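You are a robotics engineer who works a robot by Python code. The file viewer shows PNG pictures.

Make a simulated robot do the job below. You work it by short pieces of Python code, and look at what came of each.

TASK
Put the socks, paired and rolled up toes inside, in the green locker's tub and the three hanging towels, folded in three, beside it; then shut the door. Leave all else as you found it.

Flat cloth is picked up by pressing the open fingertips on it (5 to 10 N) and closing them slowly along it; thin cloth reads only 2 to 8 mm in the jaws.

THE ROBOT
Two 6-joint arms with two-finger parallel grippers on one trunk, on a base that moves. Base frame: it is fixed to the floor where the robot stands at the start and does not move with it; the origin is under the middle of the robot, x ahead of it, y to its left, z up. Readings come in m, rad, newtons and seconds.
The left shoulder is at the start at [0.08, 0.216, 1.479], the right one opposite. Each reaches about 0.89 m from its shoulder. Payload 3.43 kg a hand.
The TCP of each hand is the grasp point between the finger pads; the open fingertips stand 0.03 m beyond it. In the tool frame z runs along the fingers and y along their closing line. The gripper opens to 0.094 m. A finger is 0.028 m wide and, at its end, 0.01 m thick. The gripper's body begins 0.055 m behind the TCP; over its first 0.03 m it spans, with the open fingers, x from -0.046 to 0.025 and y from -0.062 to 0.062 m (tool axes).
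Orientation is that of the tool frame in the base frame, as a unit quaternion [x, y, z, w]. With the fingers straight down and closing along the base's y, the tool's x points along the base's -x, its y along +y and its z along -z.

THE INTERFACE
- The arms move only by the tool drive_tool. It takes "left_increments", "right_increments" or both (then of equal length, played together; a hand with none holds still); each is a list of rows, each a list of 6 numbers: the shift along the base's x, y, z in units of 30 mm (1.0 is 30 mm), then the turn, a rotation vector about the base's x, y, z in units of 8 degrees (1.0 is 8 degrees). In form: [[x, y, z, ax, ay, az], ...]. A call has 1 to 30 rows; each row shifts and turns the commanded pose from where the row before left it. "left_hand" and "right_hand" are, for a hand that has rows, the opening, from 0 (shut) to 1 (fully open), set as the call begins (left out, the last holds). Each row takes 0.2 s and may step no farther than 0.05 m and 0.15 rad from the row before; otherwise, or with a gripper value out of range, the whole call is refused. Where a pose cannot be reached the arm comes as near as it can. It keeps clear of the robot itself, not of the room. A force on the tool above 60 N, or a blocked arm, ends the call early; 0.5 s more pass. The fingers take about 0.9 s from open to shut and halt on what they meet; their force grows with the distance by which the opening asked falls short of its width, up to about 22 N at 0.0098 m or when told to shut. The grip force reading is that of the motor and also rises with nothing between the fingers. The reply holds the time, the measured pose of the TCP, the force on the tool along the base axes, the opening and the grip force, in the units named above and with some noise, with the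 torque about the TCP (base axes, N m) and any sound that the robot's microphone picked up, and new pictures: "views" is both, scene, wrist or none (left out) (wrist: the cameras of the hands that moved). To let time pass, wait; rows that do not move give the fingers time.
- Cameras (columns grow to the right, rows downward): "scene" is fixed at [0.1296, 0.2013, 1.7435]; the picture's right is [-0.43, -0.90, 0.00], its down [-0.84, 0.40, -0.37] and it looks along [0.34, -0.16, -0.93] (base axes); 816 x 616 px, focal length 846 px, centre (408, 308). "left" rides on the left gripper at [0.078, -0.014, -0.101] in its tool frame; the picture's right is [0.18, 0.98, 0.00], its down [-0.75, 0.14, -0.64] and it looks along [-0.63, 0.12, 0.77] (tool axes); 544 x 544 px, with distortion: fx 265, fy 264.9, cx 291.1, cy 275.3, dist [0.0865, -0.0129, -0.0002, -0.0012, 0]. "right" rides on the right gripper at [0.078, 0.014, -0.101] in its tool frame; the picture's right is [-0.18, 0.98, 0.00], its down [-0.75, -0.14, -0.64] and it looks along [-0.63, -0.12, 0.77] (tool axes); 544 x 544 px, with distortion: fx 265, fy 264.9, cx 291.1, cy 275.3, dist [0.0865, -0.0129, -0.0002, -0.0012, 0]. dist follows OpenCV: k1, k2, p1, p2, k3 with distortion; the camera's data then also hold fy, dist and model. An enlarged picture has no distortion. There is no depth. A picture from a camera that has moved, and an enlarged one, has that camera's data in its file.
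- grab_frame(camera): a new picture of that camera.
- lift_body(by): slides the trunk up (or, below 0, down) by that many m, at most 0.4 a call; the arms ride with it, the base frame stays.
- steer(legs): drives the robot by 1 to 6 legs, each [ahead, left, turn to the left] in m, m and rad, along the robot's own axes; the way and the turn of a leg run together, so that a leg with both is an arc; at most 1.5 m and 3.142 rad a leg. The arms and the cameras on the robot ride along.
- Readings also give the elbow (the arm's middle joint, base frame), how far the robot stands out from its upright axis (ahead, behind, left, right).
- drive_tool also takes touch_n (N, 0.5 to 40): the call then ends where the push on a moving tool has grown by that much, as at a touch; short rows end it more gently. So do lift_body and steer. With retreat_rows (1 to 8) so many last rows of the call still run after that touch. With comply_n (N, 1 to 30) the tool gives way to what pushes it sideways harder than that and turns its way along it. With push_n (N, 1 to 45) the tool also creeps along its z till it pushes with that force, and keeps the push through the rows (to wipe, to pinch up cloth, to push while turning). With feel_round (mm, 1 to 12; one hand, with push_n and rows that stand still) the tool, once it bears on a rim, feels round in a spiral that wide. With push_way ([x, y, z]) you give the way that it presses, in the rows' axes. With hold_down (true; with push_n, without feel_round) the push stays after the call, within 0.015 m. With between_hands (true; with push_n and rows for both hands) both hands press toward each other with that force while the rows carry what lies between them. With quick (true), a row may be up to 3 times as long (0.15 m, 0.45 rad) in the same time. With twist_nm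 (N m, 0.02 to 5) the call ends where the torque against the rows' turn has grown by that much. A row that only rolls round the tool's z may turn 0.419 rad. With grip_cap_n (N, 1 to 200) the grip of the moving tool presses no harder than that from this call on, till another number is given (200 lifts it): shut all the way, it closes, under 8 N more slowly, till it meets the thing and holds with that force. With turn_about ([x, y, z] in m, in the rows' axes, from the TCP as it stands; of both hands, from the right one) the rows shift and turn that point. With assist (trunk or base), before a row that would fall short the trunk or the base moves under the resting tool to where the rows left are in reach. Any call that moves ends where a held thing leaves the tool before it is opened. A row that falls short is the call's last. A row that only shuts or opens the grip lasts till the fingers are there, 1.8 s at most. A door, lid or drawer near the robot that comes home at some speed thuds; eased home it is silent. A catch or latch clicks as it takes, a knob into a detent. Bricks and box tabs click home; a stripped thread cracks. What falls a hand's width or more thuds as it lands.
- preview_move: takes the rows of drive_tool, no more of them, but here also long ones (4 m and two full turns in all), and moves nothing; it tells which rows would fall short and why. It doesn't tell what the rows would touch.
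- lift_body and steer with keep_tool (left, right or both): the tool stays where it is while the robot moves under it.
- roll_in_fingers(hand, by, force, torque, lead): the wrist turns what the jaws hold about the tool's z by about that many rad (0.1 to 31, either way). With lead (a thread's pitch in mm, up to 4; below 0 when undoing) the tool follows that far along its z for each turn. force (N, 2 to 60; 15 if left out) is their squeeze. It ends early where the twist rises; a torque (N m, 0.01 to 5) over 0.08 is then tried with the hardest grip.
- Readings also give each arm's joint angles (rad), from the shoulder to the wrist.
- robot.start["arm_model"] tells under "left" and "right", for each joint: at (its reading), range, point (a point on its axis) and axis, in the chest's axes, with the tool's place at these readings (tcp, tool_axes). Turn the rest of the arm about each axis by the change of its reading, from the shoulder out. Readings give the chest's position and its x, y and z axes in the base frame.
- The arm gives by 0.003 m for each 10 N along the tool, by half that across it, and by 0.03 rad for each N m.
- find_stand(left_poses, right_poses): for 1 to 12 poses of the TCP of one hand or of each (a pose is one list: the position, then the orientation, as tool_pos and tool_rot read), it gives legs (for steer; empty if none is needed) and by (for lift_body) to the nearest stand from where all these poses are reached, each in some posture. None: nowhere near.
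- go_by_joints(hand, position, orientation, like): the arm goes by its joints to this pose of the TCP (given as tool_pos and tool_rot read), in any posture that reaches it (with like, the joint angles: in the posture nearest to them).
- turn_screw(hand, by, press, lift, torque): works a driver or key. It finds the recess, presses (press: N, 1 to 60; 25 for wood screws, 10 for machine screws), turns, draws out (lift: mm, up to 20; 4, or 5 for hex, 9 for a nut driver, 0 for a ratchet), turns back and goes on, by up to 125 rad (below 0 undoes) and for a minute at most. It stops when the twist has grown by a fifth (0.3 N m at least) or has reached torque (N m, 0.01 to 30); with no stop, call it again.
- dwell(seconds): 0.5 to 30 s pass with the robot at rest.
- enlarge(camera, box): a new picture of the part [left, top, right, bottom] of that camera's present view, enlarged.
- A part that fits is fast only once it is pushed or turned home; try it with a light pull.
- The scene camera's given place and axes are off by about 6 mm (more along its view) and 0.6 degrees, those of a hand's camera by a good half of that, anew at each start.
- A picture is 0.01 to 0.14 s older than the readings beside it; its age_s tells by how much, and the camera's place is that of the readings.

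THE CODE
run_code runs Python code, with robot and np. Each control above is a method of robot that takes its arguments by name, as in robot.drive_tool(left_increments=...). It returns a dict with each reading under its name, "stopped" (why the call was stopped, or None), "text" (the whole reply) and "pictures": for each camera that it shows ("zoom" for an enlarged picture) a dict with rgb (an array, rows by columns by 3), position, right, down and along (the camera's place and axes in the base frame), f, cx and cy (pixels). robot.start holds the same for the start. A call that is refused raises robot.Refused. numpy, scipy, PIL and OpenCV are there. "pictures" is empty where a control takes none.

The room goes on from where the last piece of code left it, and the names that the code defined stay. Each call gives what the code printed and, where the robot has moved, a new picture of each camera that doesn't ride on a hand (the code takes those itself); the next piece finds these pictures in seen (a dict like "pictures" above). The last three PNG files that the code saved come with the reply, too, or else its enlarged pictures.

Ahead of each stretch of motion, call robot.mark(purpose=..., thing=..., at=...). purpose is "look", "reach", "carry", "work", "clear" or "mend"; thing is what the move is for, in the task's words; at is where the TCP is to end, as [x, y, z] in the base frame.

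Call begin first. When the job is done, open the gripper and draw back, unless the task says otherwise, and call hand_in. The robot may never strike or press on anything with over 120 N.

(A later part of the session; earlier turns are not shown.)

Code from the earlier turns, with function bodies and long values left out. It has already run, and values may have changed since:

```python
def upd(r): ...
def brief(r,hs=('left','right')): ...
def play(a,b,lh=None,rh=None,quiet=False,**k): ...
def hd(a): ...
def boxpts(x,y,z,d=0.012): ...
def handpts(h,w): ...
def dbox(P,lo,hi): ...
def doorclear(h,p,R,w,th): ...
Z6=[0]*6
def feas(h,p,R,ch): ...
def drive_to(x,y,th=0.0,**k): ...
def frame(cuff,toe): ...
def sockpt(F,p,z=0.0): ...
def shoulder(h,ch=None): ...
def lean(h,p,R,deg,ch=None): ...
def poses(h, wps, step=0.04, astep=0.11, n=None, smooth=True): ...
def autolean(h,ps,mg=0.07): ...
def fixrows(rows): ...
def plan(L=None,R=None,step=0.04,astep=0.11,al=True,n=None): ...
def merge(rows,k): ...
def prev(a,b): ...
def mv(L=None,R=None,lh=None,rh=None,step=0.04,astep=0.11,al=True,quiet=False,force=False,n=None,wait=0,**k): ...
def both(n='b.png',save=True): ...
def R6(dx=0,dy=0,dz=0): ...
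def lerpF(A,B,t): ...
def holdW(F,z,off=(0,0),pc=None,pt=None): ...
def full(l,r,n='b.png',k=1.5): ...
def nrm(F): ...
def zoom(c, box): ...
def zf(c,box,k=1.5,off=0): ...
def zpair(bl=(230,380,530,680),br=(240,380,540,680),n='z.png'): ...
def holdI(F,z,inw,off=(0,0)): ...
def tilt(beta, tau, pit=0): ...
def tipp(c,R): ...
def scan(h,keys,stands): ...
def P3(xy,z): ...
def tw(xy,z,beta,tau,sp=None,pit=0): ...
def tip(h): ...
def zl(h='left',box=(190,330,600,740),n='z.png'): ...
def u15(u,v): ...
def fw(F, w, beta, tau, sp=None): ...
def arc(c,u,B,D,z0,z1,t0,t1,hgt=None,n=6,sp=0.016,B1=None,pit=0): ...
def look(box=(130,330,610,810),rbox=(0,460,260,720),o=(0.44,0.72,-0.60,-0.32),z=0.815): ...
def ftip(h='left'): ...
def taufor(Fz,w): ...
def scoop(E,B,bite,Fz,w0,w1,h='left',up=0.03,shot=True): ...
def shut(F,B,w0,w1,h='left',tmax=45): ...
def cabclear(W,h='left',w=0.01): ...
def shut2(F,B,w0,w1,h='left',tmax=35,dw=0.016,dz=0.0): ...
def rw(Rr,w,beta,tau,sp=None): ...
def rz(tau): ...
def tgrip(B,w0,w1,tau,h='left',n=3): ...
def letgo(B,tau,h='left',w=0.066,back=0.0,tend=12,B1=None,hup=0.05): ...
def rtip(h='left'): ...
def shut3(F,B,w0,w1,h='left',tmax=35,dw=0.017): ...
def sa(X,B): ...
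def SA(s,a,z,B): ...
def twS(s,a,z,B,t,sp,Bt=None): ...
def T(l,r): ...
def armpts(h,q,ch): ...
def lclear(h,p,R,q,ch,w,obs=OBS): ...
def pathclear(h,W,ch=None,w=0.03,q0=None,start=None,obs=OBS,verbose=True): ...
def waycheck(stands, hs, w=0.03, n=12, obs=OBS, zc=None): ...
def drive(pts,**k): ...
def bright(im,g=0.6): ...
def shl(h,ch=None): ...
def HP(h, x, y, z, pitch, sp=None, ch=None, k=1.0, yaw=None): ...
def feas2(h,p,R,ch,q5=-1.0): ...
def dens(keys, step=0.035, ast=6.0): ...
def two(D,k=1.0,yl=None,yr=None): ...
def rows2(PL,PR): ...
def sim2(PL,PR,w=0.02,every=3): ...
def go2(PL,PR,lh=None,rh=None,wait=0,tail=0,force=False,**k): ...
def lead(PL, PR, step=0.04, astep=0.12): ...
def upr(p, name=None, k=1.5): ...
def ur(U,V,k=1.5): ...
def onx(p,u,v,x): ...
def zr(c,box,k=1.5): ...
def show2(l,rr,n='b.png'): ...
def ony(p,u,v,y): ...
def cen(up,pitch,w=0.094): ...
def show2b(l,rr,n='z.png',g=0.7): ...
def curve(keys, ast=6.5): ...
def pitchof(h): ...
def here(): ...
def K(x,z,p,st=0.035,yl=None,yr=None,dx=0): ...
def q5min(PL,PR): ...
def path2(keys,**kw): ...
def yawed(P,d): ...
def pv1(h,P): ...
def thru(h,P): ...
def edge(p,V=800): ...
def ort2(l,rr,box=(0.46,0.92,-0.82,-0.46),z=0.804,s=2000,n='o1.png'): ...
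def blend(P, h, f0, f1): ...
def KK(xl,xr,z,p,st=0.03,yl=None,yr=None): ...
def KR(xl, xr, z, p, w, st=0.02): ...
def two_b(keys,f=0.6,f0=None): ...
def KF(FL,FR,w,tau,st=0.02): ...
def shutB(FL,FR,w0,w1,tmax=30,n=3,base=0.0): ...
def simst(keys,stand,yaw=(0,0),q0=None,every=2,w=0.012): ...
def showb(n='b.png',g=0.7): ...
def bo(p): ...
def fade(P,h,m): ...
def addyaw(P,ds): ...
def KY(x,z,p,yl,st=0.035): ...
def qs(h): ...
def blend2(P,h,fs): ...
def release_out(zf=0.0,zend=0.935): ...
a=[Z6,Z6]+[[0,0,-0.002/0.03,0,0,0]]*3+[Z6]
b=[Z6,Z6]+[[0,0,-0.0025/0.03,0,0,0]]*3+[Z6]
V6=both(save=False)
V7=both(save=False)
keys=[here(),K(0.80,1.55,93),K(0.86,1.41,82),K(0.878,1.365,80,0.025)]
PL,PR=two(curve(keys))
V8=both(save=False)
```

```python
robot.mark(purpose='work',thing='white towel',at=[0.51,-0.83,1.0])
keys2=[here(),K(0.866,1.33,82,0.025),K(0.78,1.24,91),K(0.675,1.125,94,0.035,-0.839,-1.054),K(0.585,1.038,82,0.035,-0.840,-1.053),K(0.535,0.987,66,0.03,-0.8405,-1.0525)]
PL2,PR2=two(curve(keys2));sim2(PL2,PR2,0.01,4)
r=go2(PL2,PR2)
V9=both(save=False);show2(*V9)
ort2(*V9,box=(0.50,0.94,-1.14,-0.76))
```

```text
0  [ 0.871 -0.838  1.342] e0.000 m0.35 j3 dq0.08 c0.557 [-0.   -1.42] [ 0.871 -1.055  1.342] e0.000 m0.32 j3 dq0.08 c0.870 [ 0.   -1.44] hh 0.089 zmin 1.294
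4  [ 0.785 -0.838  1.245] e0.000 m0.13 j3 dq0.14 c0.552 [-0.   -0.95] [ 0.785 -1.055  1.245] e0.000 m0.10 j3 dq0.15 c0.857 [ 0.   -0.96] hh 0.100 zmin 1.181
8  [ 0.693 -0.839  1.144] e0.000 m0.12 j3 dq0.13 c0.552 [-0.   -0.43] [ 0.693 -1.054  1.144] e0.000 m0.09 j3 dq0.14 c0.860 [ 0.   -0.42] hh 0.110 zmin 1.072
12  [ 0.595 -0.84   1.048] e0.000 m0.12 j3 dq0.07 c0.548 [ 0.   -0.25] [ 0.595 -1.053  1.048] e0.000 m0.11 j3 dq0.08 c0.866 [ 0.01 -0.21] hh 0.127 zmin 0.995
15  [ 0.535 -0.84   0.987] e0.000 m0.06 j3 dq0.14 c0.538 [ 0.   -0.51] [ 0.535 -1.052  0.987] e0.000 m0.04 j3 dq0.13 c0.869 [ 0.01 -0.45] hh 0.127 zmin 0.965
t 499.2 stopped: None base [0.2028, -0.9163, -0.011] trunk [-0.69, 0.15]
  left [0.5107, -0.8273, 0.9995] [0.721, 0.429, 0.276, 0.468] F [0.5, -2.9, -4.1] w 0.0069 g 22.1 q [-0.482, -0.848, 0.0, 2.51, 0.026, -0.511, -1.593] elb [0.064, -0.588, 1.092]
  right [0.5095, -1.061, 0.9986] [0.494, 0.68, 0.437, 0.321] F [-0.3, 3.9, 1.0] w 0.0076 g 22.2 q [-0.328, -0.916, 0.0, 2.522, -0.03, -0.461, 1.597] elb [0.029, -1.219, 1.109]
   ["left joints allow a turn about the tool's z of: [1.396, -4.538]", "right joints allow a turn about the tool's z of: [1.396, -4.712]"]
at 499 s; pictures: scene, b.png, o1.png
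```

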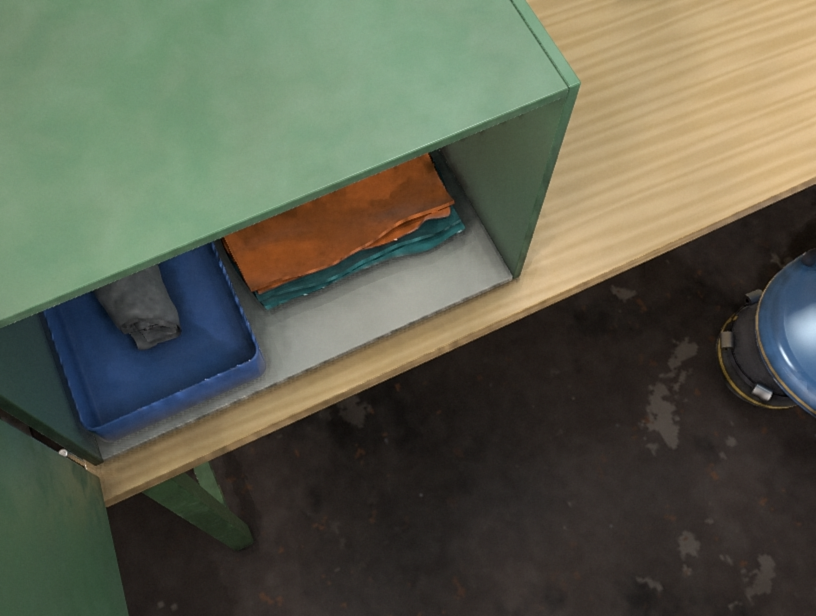

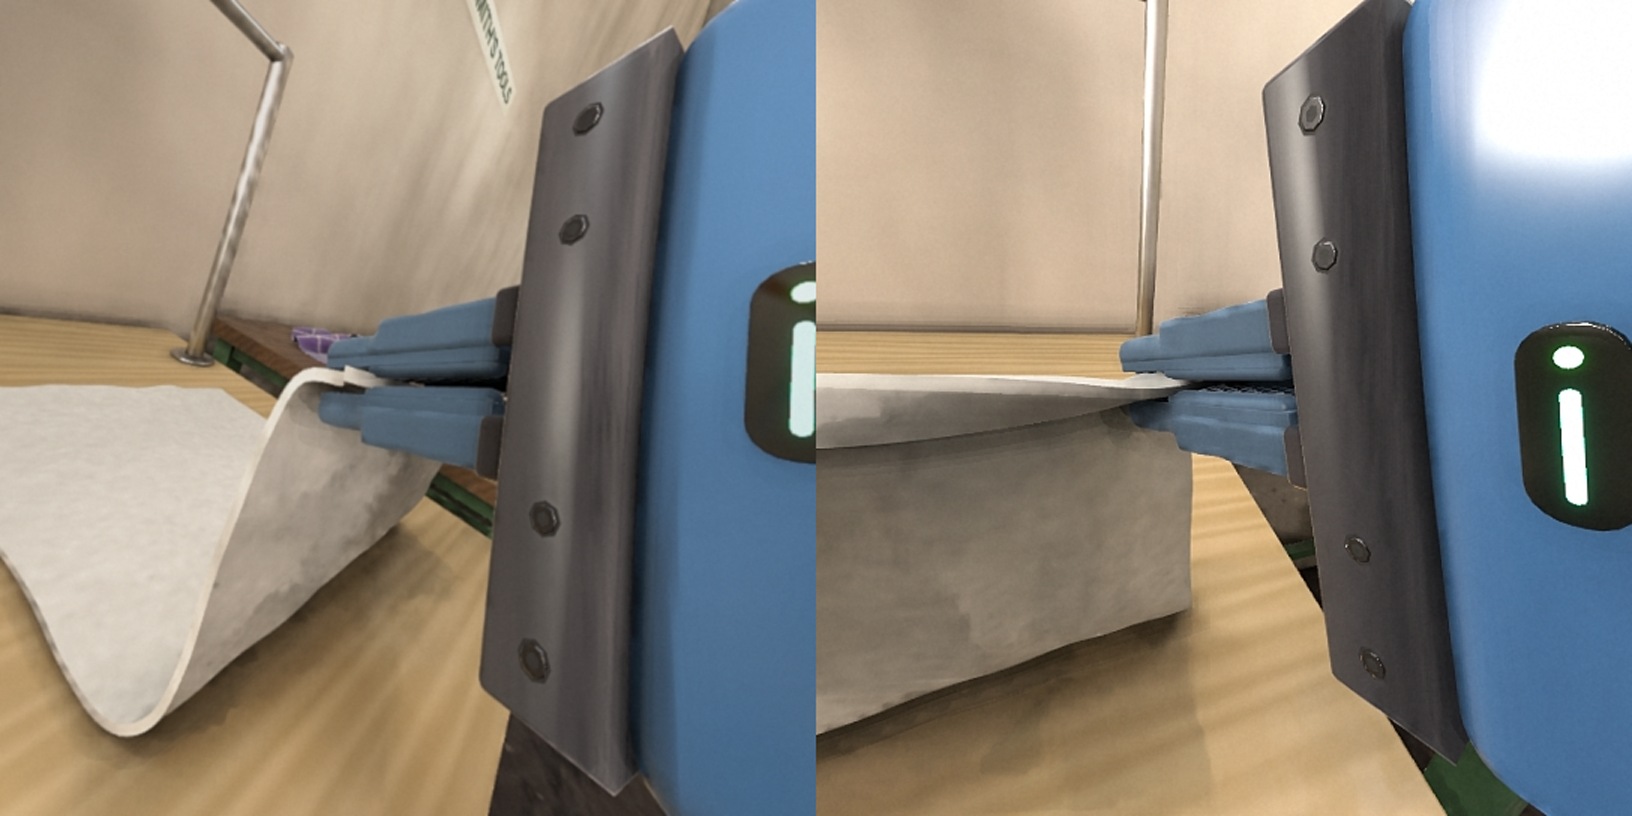

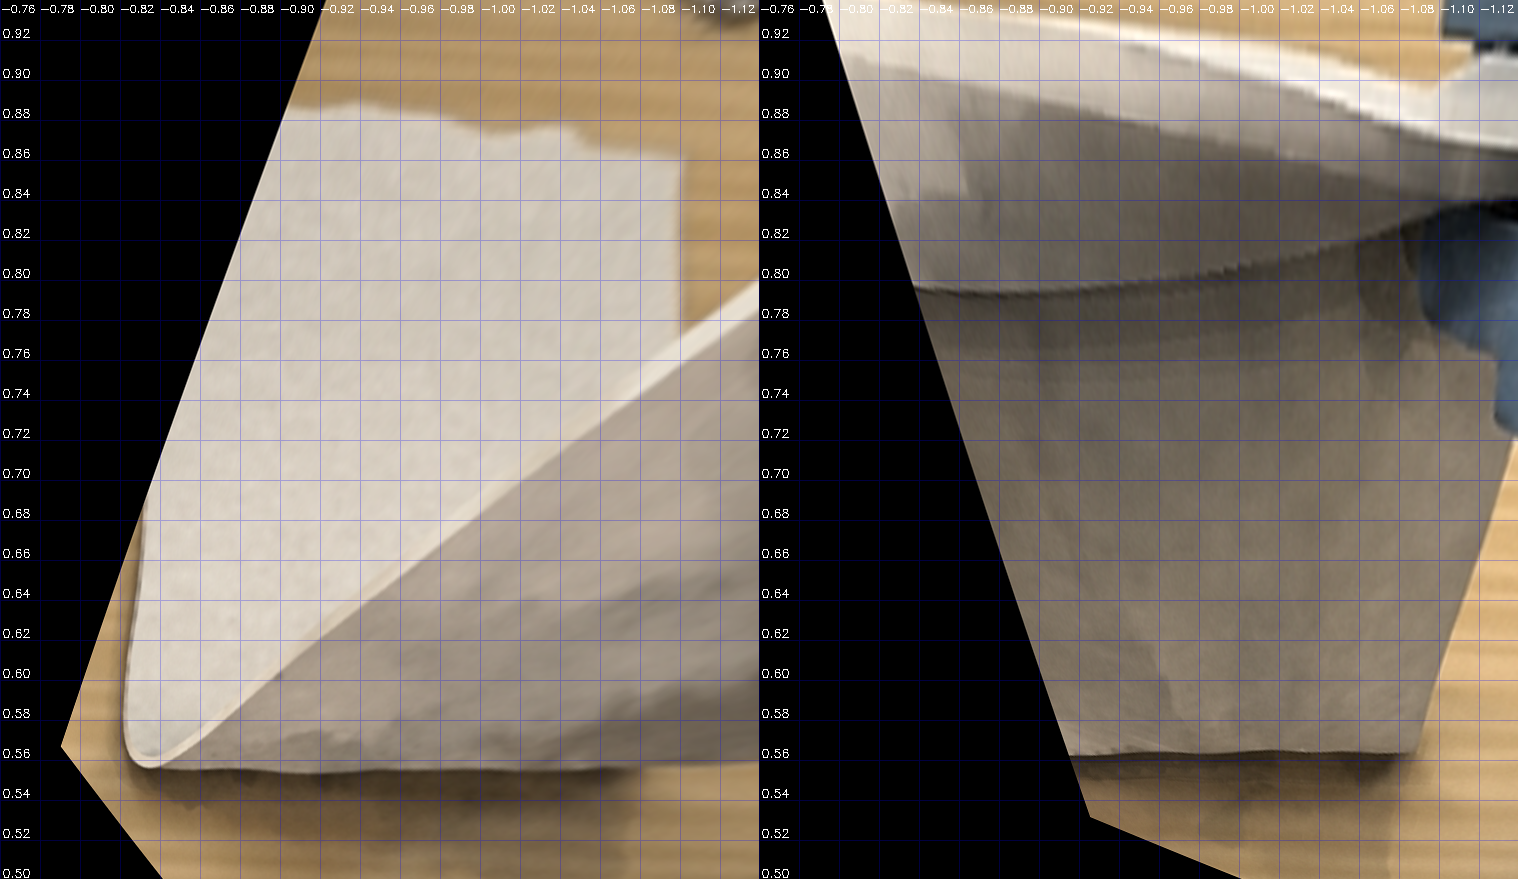

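```python
def spaced(PL,PR,sps,dep=0.02):
    A,B=[],[]
    for a,b,s in zip(PL,PR,sps):
        pa=a[0]+(0.03-dep)*a[1].apply([0,0,1]);pb=b[0]+(0.03-dep)*b[1].apply([0,0,1]);d=np.linalg.norm(pa-pb);e=np.array([0,(s-d)/2,0])
        A.append((a[0]+e,a[1]));B.append((b[0]-e,b[1]))
    return A,B
keys=[here(),(0.532,-0.843,0.966,0.529,-1.055,0.966,65,0.02),(0.562,-0.846,0.927,0.554,-1.064,0.927,52,0.025),(0.609,-0.849,0.883,0.598,-1.073,0.883,30,0.025),(0.642,-0.850,0.851,0.630,-1.077,0.851,12,0.02)]
D=curve(keys);PL,PR=two(D);n=len(D)
fs=np.clip((np.arange(n)-1)/(n-2),0,1)*0.85
PL=blend2(PL,'left',fs);PR=blend2(PR,'right',fs)
PL,PR=spaced(PL,PR,[0.228]+[0.229]*(n-1))
sim2(PL,PR,0.01,2)
robot.mark(purpose='work',thing='white towel',at=[0.68,-0.85,0.847])
r=go2(PL,PR)
V10=both(save=False);show2(*V10)
ort2(*V10,box=(0.46,0.92,-1.16,-0.78))
```

```text
0  [ 0.532 -0.842  0.969] e0.000 m0.11 j3 dq0.05 c0.538 [ 0.02 -0.48] [ 0.529 -1.055  0.969] e0.000 m0.09 j3 dq0.06 c0.871 [ 0.03 -0.41] hh 0.129 zmin 0.948
2  [ 0.557 -0.845  0.932] e0.000 m0.15 j3 dq0.24 c0.529 [-0.15 -0.8 ] [ 0.55  -1.063  0.932] e0.000 m0.11 j3 dq0.23 c0.864 [-0.1  -0.72] hh 0.105 zmin 0.920
4  [ 0.584 -0.847  0.905] e0.000 m0.21 j3 dq0.18 c0.528 [-0.19 -1.17] [ 0.574 -1.07   0.905] e0.000 m0.15 j3 dq0.18 c0.859 [-0.11 -1.09] hh 0.081 zmin 0.895
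6  [ 0.609 -0.848  0.883] e0.000 m0.33 j3 dq0.14 c0.539 [-0.16 -1.46] [ 0.598 -1.074  0.883] e0.000 m0.25 j3 dq0.15 c0.857 [-0.08 -1.41] hh 0.067 zmin 0.876
8  [ 0.632 -0.849  0.861] e0.000 m0.33 j5 dq0.10 c0.552 [-0.11 -1.68] [ 0.62  -1.077  0.861] e0.000 m0.35 j5 dq0.11 c0.857 [-0.05 -1.66] hh 0.060 zmin 0.857
9  [ 0.642 -0.849  0.851] e0.000 m0.25 j5 dq0.10 c0.554 [-0.08 -1.76] [ 0.63  -1.078  0.851] e0.000 m0.25 j5 dq0.10 c0.857 [-0.03 -1.75] hh 0.058 zmin 0.848
t 502.5 stopped: None base [0.2028, -0.9163, -0.011] trunk [-0.69, 0.15]
  left [0.6372, -0.8489, 0.8803] [0.724, 0.681, 0.073, 0.076] F [-2.8, -2.2, -3.6] w 0.006 g 22.4 q [-0.426, -0.009, 0.0, 1.963, -0.079, -1.759, -1.223] elb [0.314, -0.718, 0.996]
  right [0.6238, -1.0778, 0.8806] [0.694, 0.712, 0.076, 0.074] F [-0.5, 3.7, -1.2] w 0.0075 g 22.0 q [-0.19, -0.11, 0.0, 2.072, -0.033, -1.752, 1.719] elb [0.278, -1.136, 0.995]
   ["left joints allow a turn about the tool's z of: [1.745, -4.189]", "right joints allow a turn about the tool's z of: [1.222, -4.712]"]
at 502 s; pictures: scene, b.png, o1.png
```

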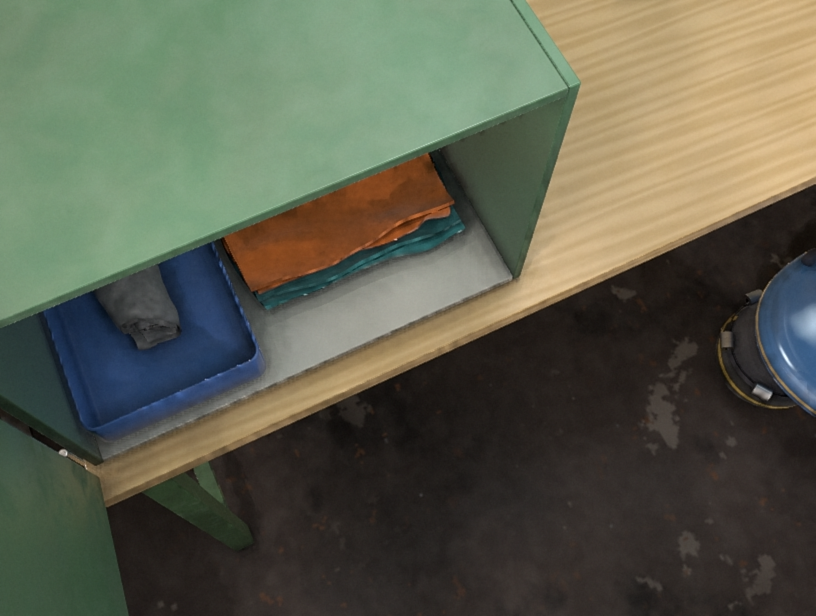

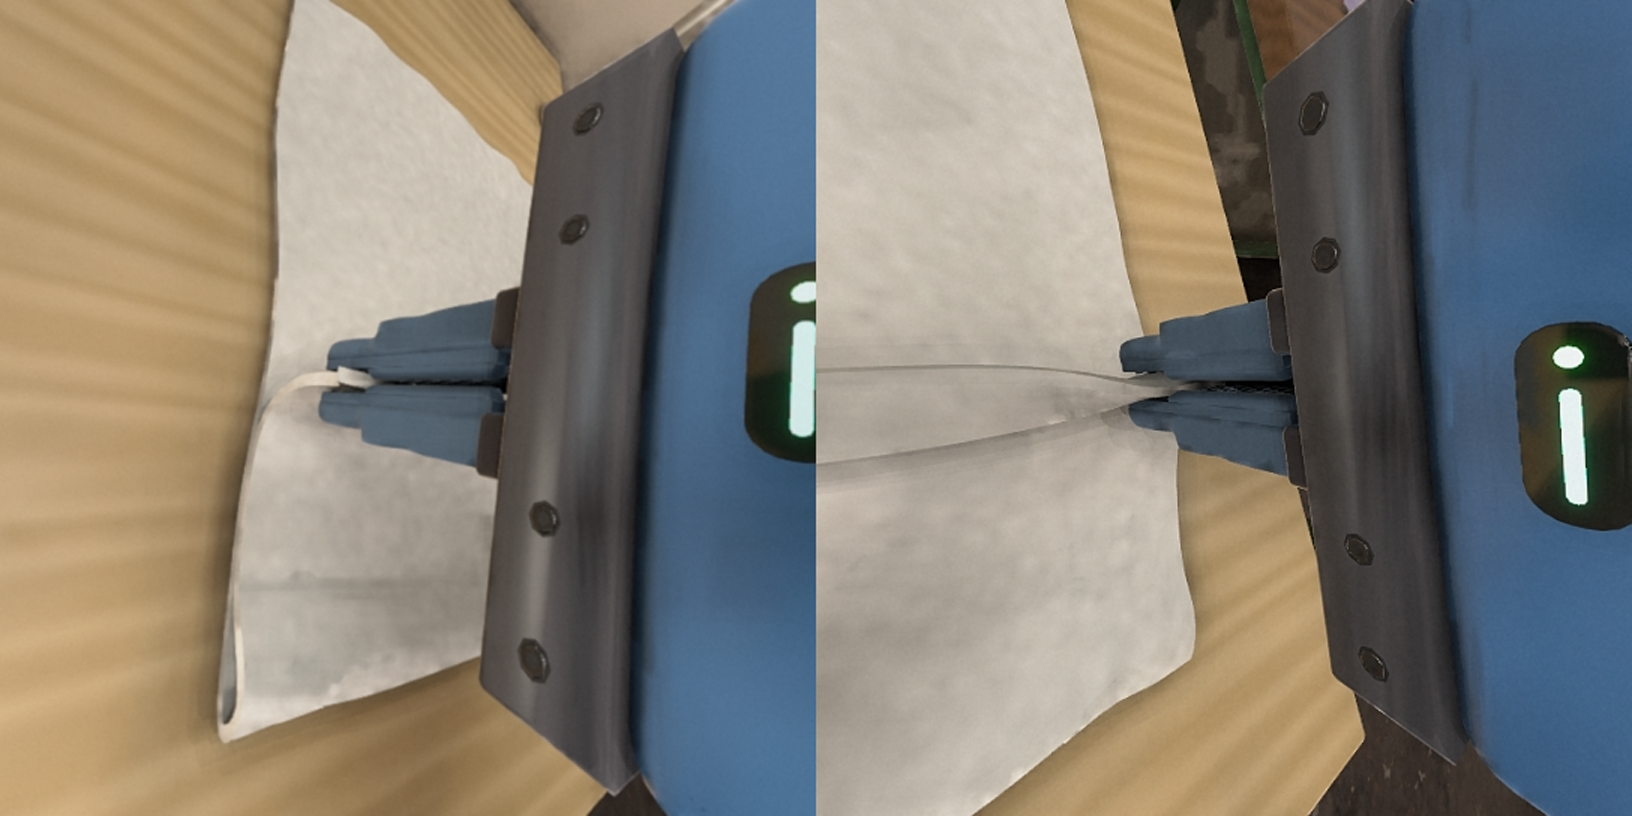

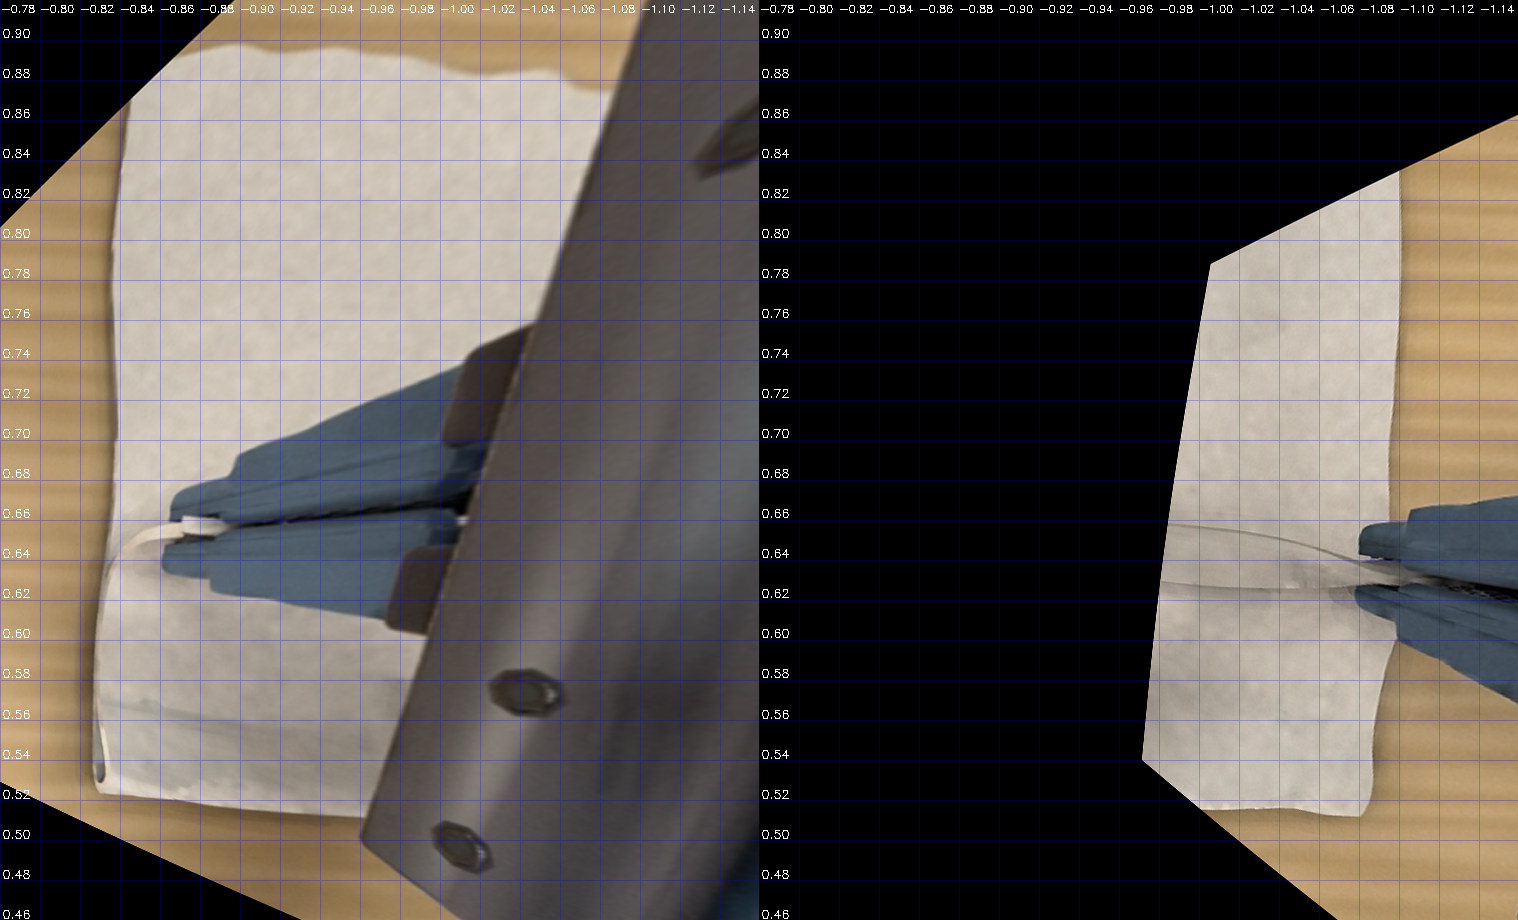

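```python
YL,YR=-0.851,-1.083
keys=[here(),KK(0.672,0.656,0.829,0,0.015),KK(0.688,0.670,0.817,-6,0.012)]
PL,PR=two_b(keys,1.0,0.85)
sim2(PL,PR,0.01,2)
r=go2(PL,PR)
show2(*both(save=False),'z.png')
keys=[here(),KK(0.708,0.690,0.816,-6,0.012),KK(0.738,0.720,0.816,-5,0.015),KK(0.770,0.757,0.855,1,0.025,-0.856,-1.080),KK(0.805,0.795,0.905,8,0.03,-0.860,-1.078)]
PL,PR=two(curve(keys),k=0)
sim2(PL,PR,0.05,2)
if not r['stopped']:
    robot.mark(purpose='reach',thing='white towel far hem',at=[0.88,-0.862,0.834])
    r=go2(PL,PR,0.05/0.094,0.05/0.094,wait=1)
V11=both(save=False);show2(*V11)
ort2(*V11,box=(0.48,0.94,-1.16,-0.78))
```

```text
0  [ 0.654 -0.85   0.843] e0.000 m0.20 j5 dq0.09 c0.555 [-0.05 -1.8 ] [ 0.64  -1.08   0.843] e0.000 m0.20 j5 dq0.09 c0.860 [-0.02 -1.81] hh 0.060 zmin 0.841
2  [ 0.672 -0.851  0.829] e0.000 m0.15 j5 dq0.09 c0.557 [ 0.   -1.86] [ 0.656 -1.083  0.829] e0.000 m0.12 j5 dq0.09 c0.863 [ 0.   -1.89] hh 0.062 zmin 0.829
4  [ 0.688 -0.851  0.817] e0.000 m0.13 j5 dq0.09 c0.558 [ 0.04 -1.88] [ 0.67  -1.083  0.817] e0.000 m0.08 j5 dq0.08 c0.863 [ 0.01 -1.92] hh 0.062 zmin 0.815
t 503.9 stopped: None base [0.2028, -0.9163, -0.011] trunk [-0.69, 0.15]
  left [0.6909, -0.8516, 0.8464] [0.706, 0.706, -0.035, -0.038] F [-3.5, -2.7, -2.8] w 0.0055 g 22.1 q [-0.328, 0.279, 0.0, 1.503, 0.031, -1.88, -1.229] elb [0.411, -0.748, 1.021]
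  right [0.6737, -1.0834, 0.8464] [0.707, 0.705, -0.039, -0.039] F [-2.1, 5.9, -1.8] w 0.0075 g 21.7 q [-0.129, 0.18, 0.0, 1.639, 0.014, -1.927, 1.702] elb [0.381, -1.123, 1.009]
   ["left joints allow a turn about the tool's z of: [1.745, -4.189]", "right joints allow a turn about the tool's z of: [1.222, -4.712]"]
0  [ 0.699 -0.851  0.816] e0.000 m0.14 j5 dq0.05 c0.558 [ 0.04 -1.87] [ 0.681 -1.083  0.816] e0.000 m0.10 j5 dq0.04 c0.863 [ 0.01 -1.91] hh 0.062 zmin 0.812
2  [ 0.727 -0.851  0.816] e0.000 m0.19 j5 dq0.06 c0.559 [ 0.03 -1.82] [ 0.709 -1.083  0.816] e0.000 m0.13 j5 dq0.05 c0.863 [ 0.01 -1.87] hh 0.062 zmin 0.813
4  [ 0.757 -0.854  0.834] e0.000 m0.21 j5 dq0.03 c0.560 [ 0.01 -1.8 ] [ 0.741 -1.081  0.834] e0.000 m0.16 j5 dq0.02 c0.861 [ 0.   -1.85] hh 0.058 zmin 0.833
6  [ 0.788 -0.858  0.88 ] e0.000 m0.20 j5 dq0.03 c0.561 [-0.02 -1.81] [ 0.777 -1.079  0.88 ] e0.000 m0.15 j5 dq0.03 c0.859 [-0.01 -1.85] hh 0.051 zmin 0.877
7  [ 0.805 -0.86   0.905] e0.000 m0.20 j5 dq0.03 c0.562 [-0.04 -1.81] [ 0.795 -1.078  0.905] e0.000 m0.15 j5 dq0.03 c0.858 [-0.02 -1.85] hh 0.048 zmin 0.900
t 507.0 stopped: None base [0.2028, -0.9164, -0.011] trunk [-0.69, 0.15]
  left [0.7999, -0.8592, 0.9351] [0.705, 0.706, 0.046, 0.051] F [-2.6, -1.4, -4.2] w 0.0505 g 0.0 q [-0.3, 0.492, 0.0, 1.454, -0.035, -1.813, -1.278] elb [0.477, -0.765, 1.057]
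  right [0.7903, -1.0776, 0.9355] [0.706, 0.705, 0.05, 0.051] F [0.3, 4.7, -1.5] w 0.05 g 0.1 q [-0.126, 0.412, 0.0, 1.583, -0.019, -1.852, 1.686] elb [0.458, -1.114, 1.042]
   ["left joints allow a turn about the tool's z of: [1.745, -4.189]", "right joints allow a turn about the tool's z of: [1.222, -4.538]"]
at 507 s; pictures: scene, z.png, b.png, o1.png
```

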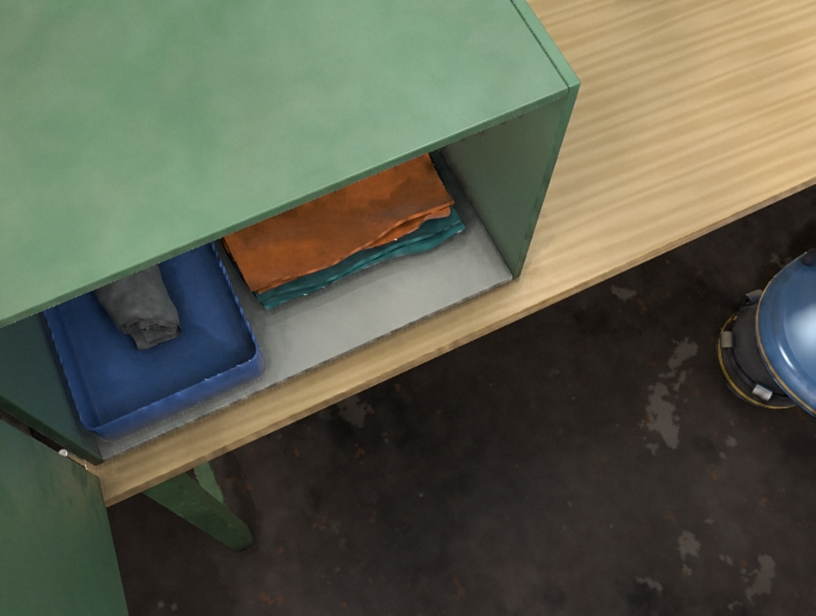

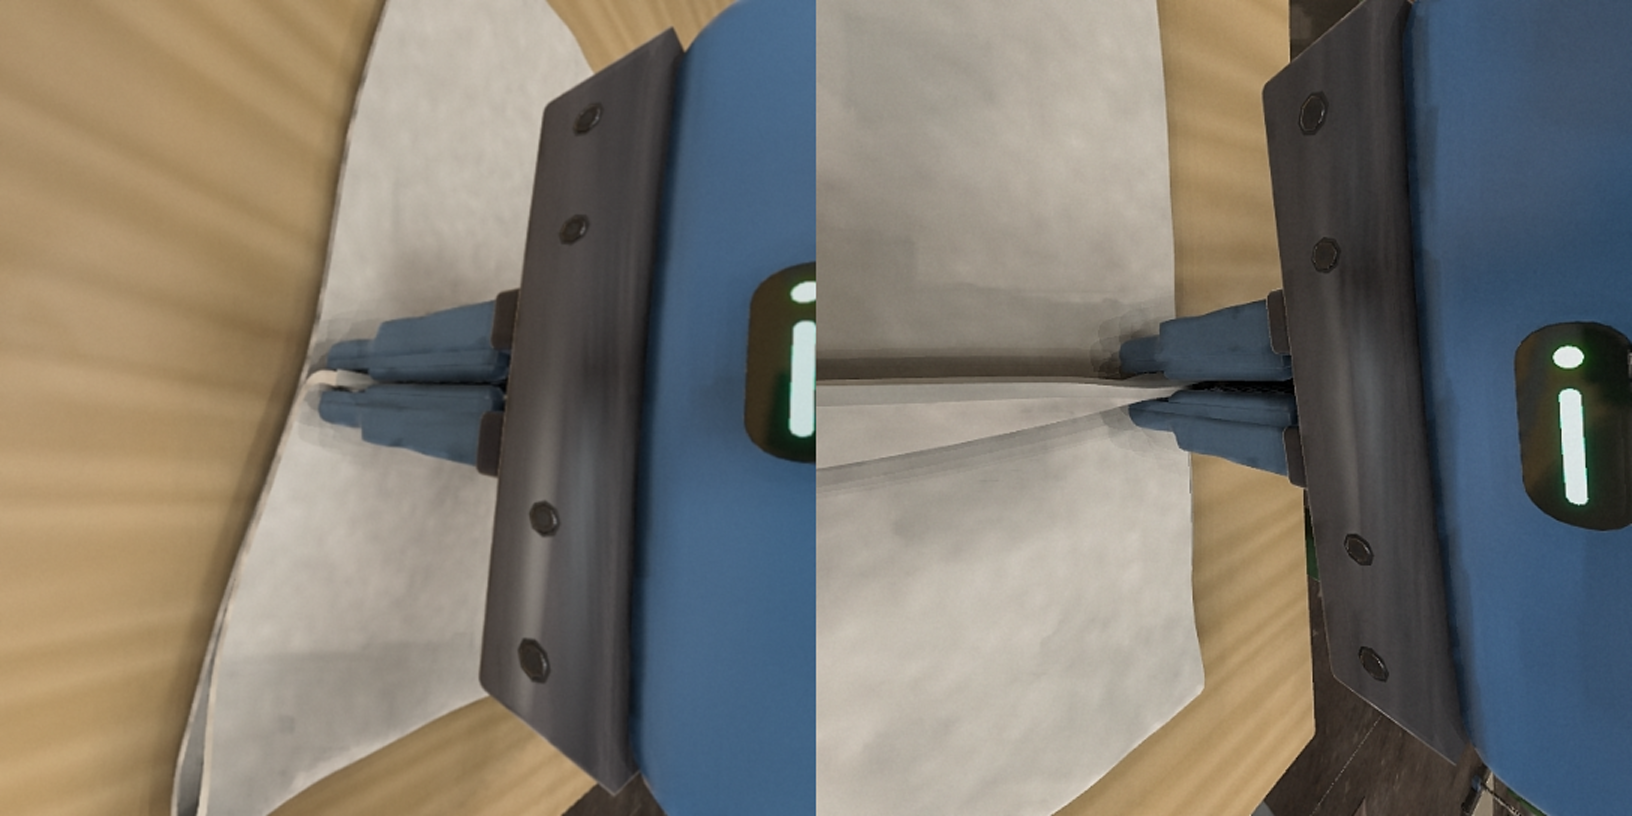

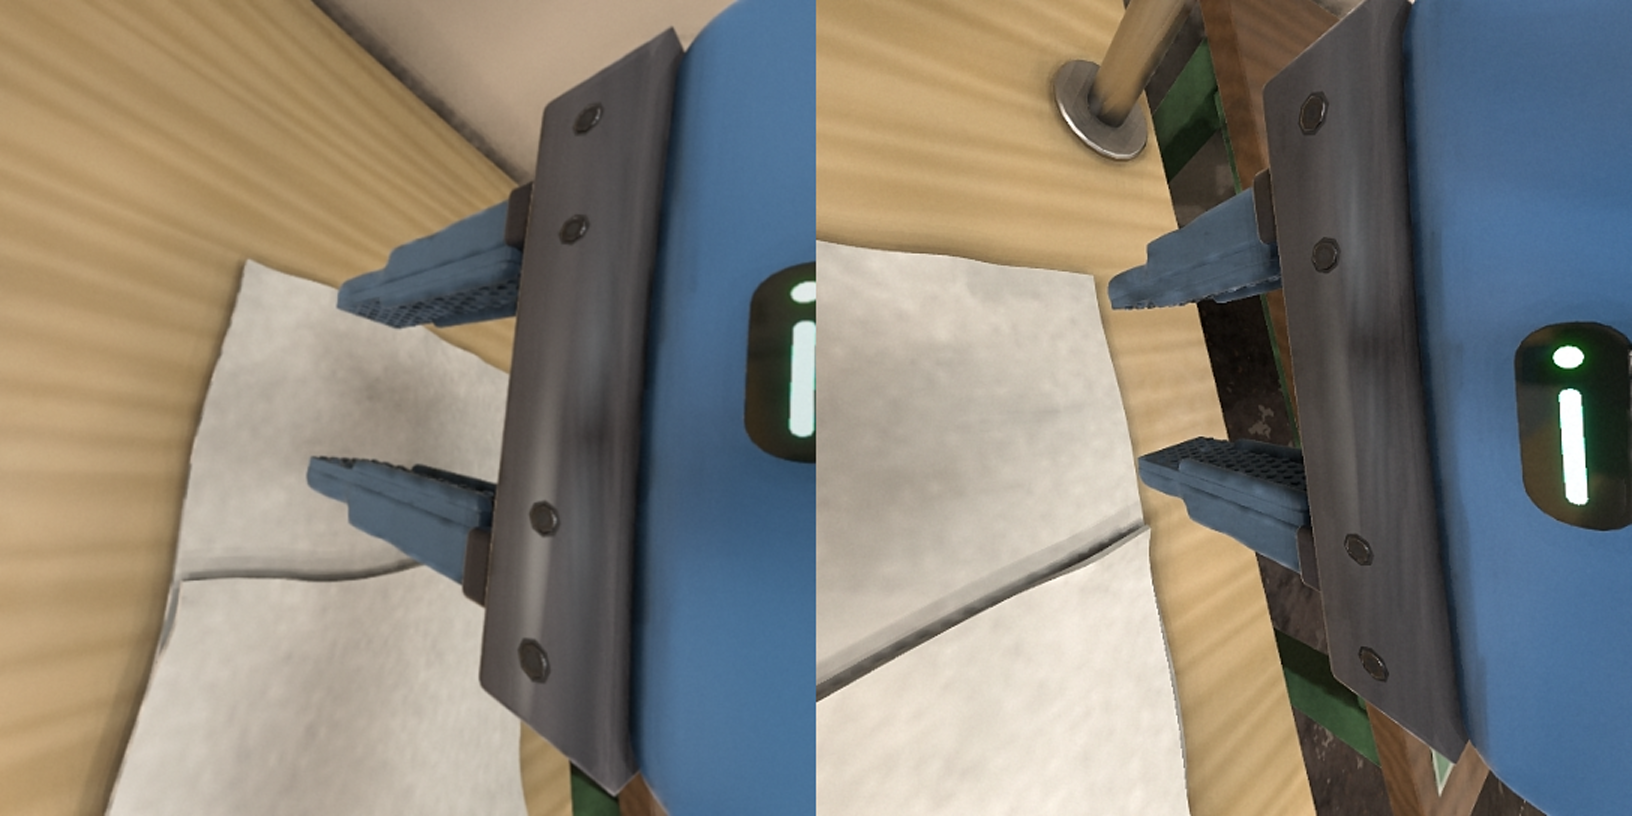

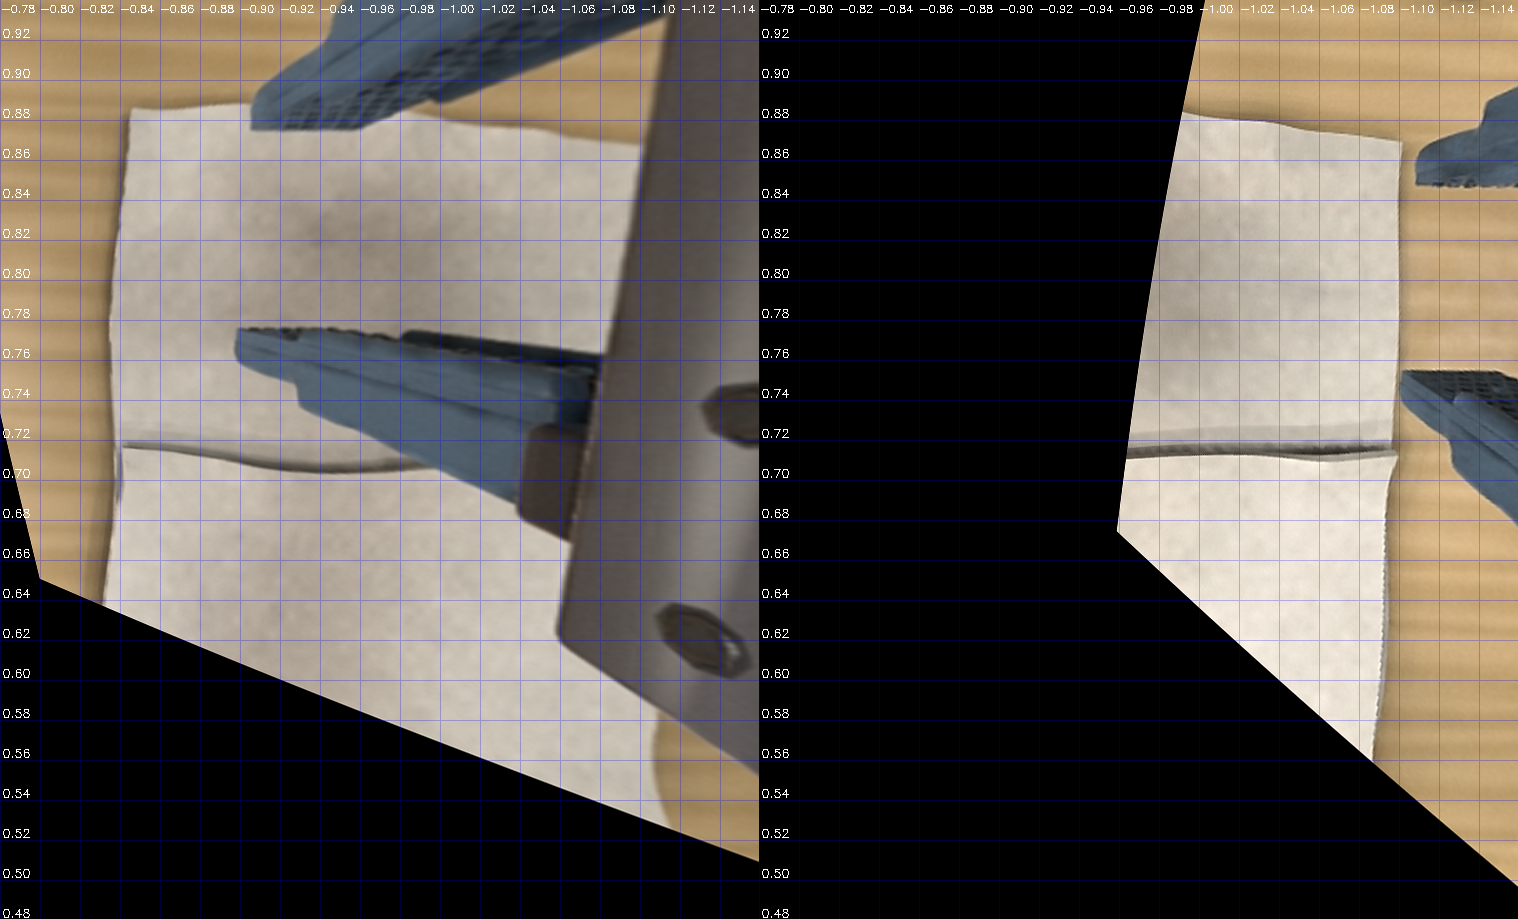

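```python
YL,YR=-0.864,-1.082
robot.mark(purpose='reach',thing='white towel far hem',at=[0.878,-0.864,0.834])
r=upd(robot.lift_body(by=-0.05));brief(r)
keys=[here(),KK(0.852,0.839,0.838,1,0.03),KK(0.875,0.860,0.815,-4,0.015),KK(0.876,0.861,0.8045,-4,0.006)]
PL,PR=two(curve(keys),k=0);sim2(PL,PR,w=0.05,every=2)
r=go2(PL,PR)
r=play([Z6]*2,[Z6]*2,push_n=6)
print(tip('left'),tip('right'))
l,rr=both(save=False);show2(l,rr)
```

```text
t 508.2 stopped: None base [0.2028, -0.9163, -0.011] trunk [-0.64, 0.2]
  left [0.8009, -0.8593, 0.8857] [0.705, 0.706, 0.046, 0.051] F [-3.5, -2.9, -4.4] w 0.0505 g 0.0 q [-0.298, 0.496, 0.0, 1.449, -0.035, -1.812, -1.278] elb [0.478, -0.765, 1.008]
  right [0.7898, -1.0778, 0.8862] [0.706, 0.705, 0.05, 0.051] F [-0.1, 4.4, 0.6] w 0.05 g 0.1 q [-0.124, 0.412, 0.0, 1.585, -0.019, -1.855, 1.686] elb [0.458, -1.114, 0.992]
0  [ 0.835 -0.863  0.846] e0.000 m0.25 j5 dq0.26 c0.558 [-0.02 -1.76] [ 0.823 -1.081  0.846] e0.000 m0.18 j5 dq0.23 c0.861 [-0.01 -1.82] hh 0.048 zmin 0.844
2  [ 0.868 -0.864  0.825] e0.000 m0.41 j5 dq0.26 c0.559 [ 0.01 -1.6 ] [ 0.854 -1.082  0.825] e0.000 m0.28 j5 dq0.18 c0.862 [ 0.   -1.73] hh 0.048 zmin 0.824
4  [ 0.876 -0.864  0.809] e0.000 m0.24 j3 dq0.15 c0.562 [ 0.02 -1.39] [ 0.861 -1.082  0.809] e0.000 m0.36 j5 dq0.03 c0.862 [ 0.01 -1.65] hh 0.048 zmin 0.807
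5  [ 0.876 -0.864  0.804] e0.002 m0.18 j3 dq0.06 c0.562 [ 0.02 -1.35] [ 0.861 -1.082  0.804] e0.000 m0.37 j5 dq0.02 c0.862 [ 0.01 -1.63] hh 0.048 zmin 0.802
t 509.9 stopped: None base [0.2027, -0.9163, -0.011] trunk [-0.64, 0.2]
  left [0.8763, -0.8634, 0.8345] [0.708, 0.706, -0.021, -0.027] F [-2.1, -1.8, -2.8] w 0.0505 g 0.3 q [-0.255, 1.026, 0.0, 0.297, 0.009, -1.391, -1.316] elb [0.601, -0.788, 1.153]
  right [0.863, -1.0817, 0.8338] [0.705, 0.709, -0.025, -0.023] F [-0.2, 3.7, -0.8] w 0.05 g 0.0 q [-0.096, 0.78, 0.0, 0.785, 0.003, -1.634, 1.656] elb [0.56, -1.11, 1.077]
   ["left joints allow a turn about the tool's z of: [0.175, -0.698]", "right joints allow a turn about the tool's z of: [1.222, -4.538]"]
t 510.7 stopped: None base [0.2028, -0.9164, -0.011] trunk [-0.64, 0.2]
  left [0.8743, -0.8636, 0.8326] [0.708, 0.706, -0.02, -0.027] F [-2.3, -2.5, -0.1] w 0.0505 g 0.0 q [-0.255, 1.021, 0.0, 0.298, 0.009, -1.388, -1.316] elb [0.6, -0.789, 1.152]
  right [0.8632, -1.0818, 0.8317] [0.705, 0.709, -0.023, -0.022] F [1.0, 3.3, 6.3] w 0.05 g 0.2 q [-0.094, 0.782, 0.0, 0.771, 0.003, -1.618, 1.655] elb [0.561, -1.11, 1.078]
   ['left hand out of reach, approached as far as the arm can: row 2 (row 2: the arm is stretched; short by 0.0 m and 0.0 rad)', "left joints allow a turn about the tool's z of: [0.175, -0.175]", "right joints allow a turn about the tool's z of: [1.222, -4.538]"]
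[ 0.8723 -0.8633  0.8027] [ 0.8613 -1.0818  0.8018]
at 511 s; pictures: scene, b.png
```

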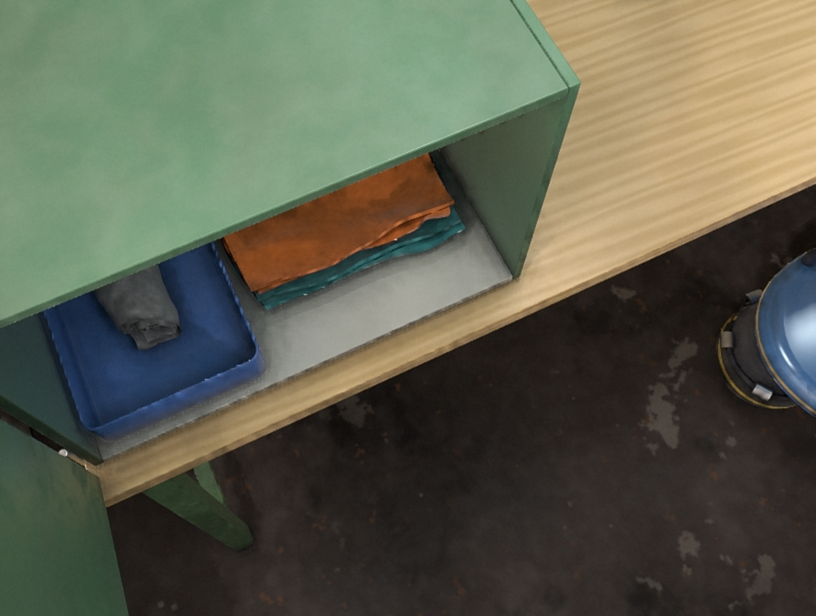

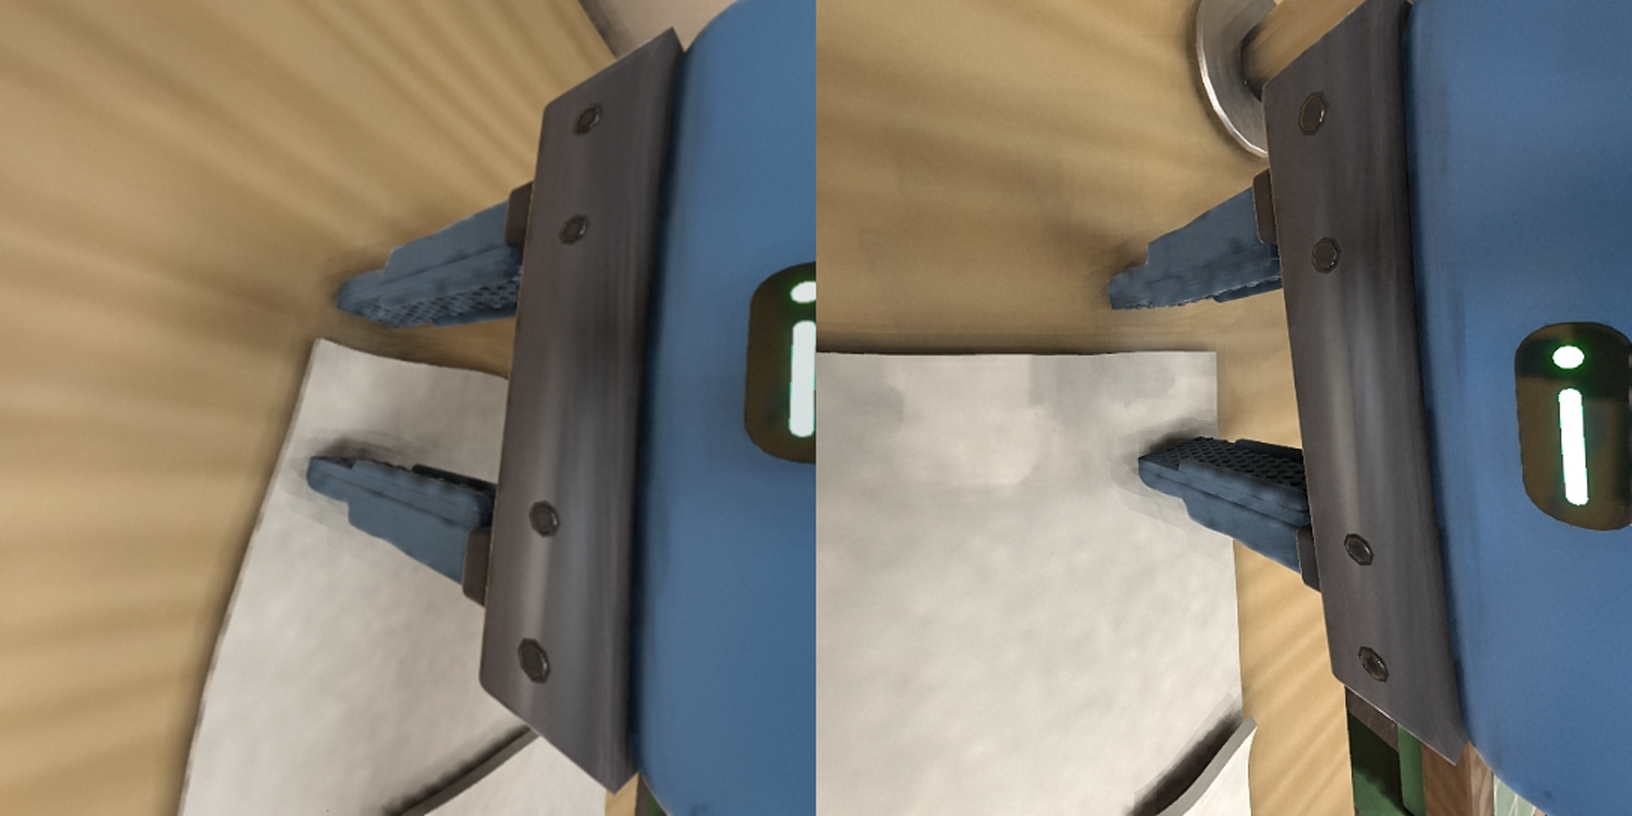

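```python
robot.mark(purpose='work',thing='white towel',at=[0.56,-0.85,0.843])
a=[[-0.010/0.03,0,0,0,0,0],[-0.010/0.03,0,0,0,0,0],Z6];b=[[-0.010/0.03,0,0.0005/0.03,0,0,0],[-0.010/0.03,0,0.0002/0.03,0,0,0],Z6]
r=play(a,b,0.0,0.0)
l,rr=both(save=False);show2(l,rr)
z1=zr('left',(240,290,440,490));z2=zr('right',(260,290,460,490));show2b(z1,z2,g=0.9)
print(tip('left'),tip('right'))
```

```text
t 512.6 stopped: None base [0.2027, -0.9163, -0.011] trunk [-0.64, 0.2]
  left [0.8547, -0.8637, 0.8331] [0.707, 0.706, -0.023, -0.026] F [-3.0, -0.5, 2.5] w 0.0054 g 13.6 q [-0.262, 0.84, 0.0, 0.665, 0.016, -1.576, -1.307] elb [0.567, -0.782, 1.095]
  right [0.8427, -1.0816, 0.8327] [0.704, 0.709, -0.023, -0.023] F [-1.6, 2.2, 6.7] w 0.005 g 21.9 q [-0.098, 0.693, 0.0, 0.941, 0.005, -1.698, 1.656] elb [0.539, -1.111, 1.054]
   ["left joints allow a turn about the tool's z of: [1.571, -4.189]", "right joints allow a turn about the tool's z of: [1.222, -4.538]"]
[ 0.8526 -0.8636  0.8032] [ 0.8407 -1.0816  0.8028]
at 513 s; pictures: scene, b.png, z.png
```

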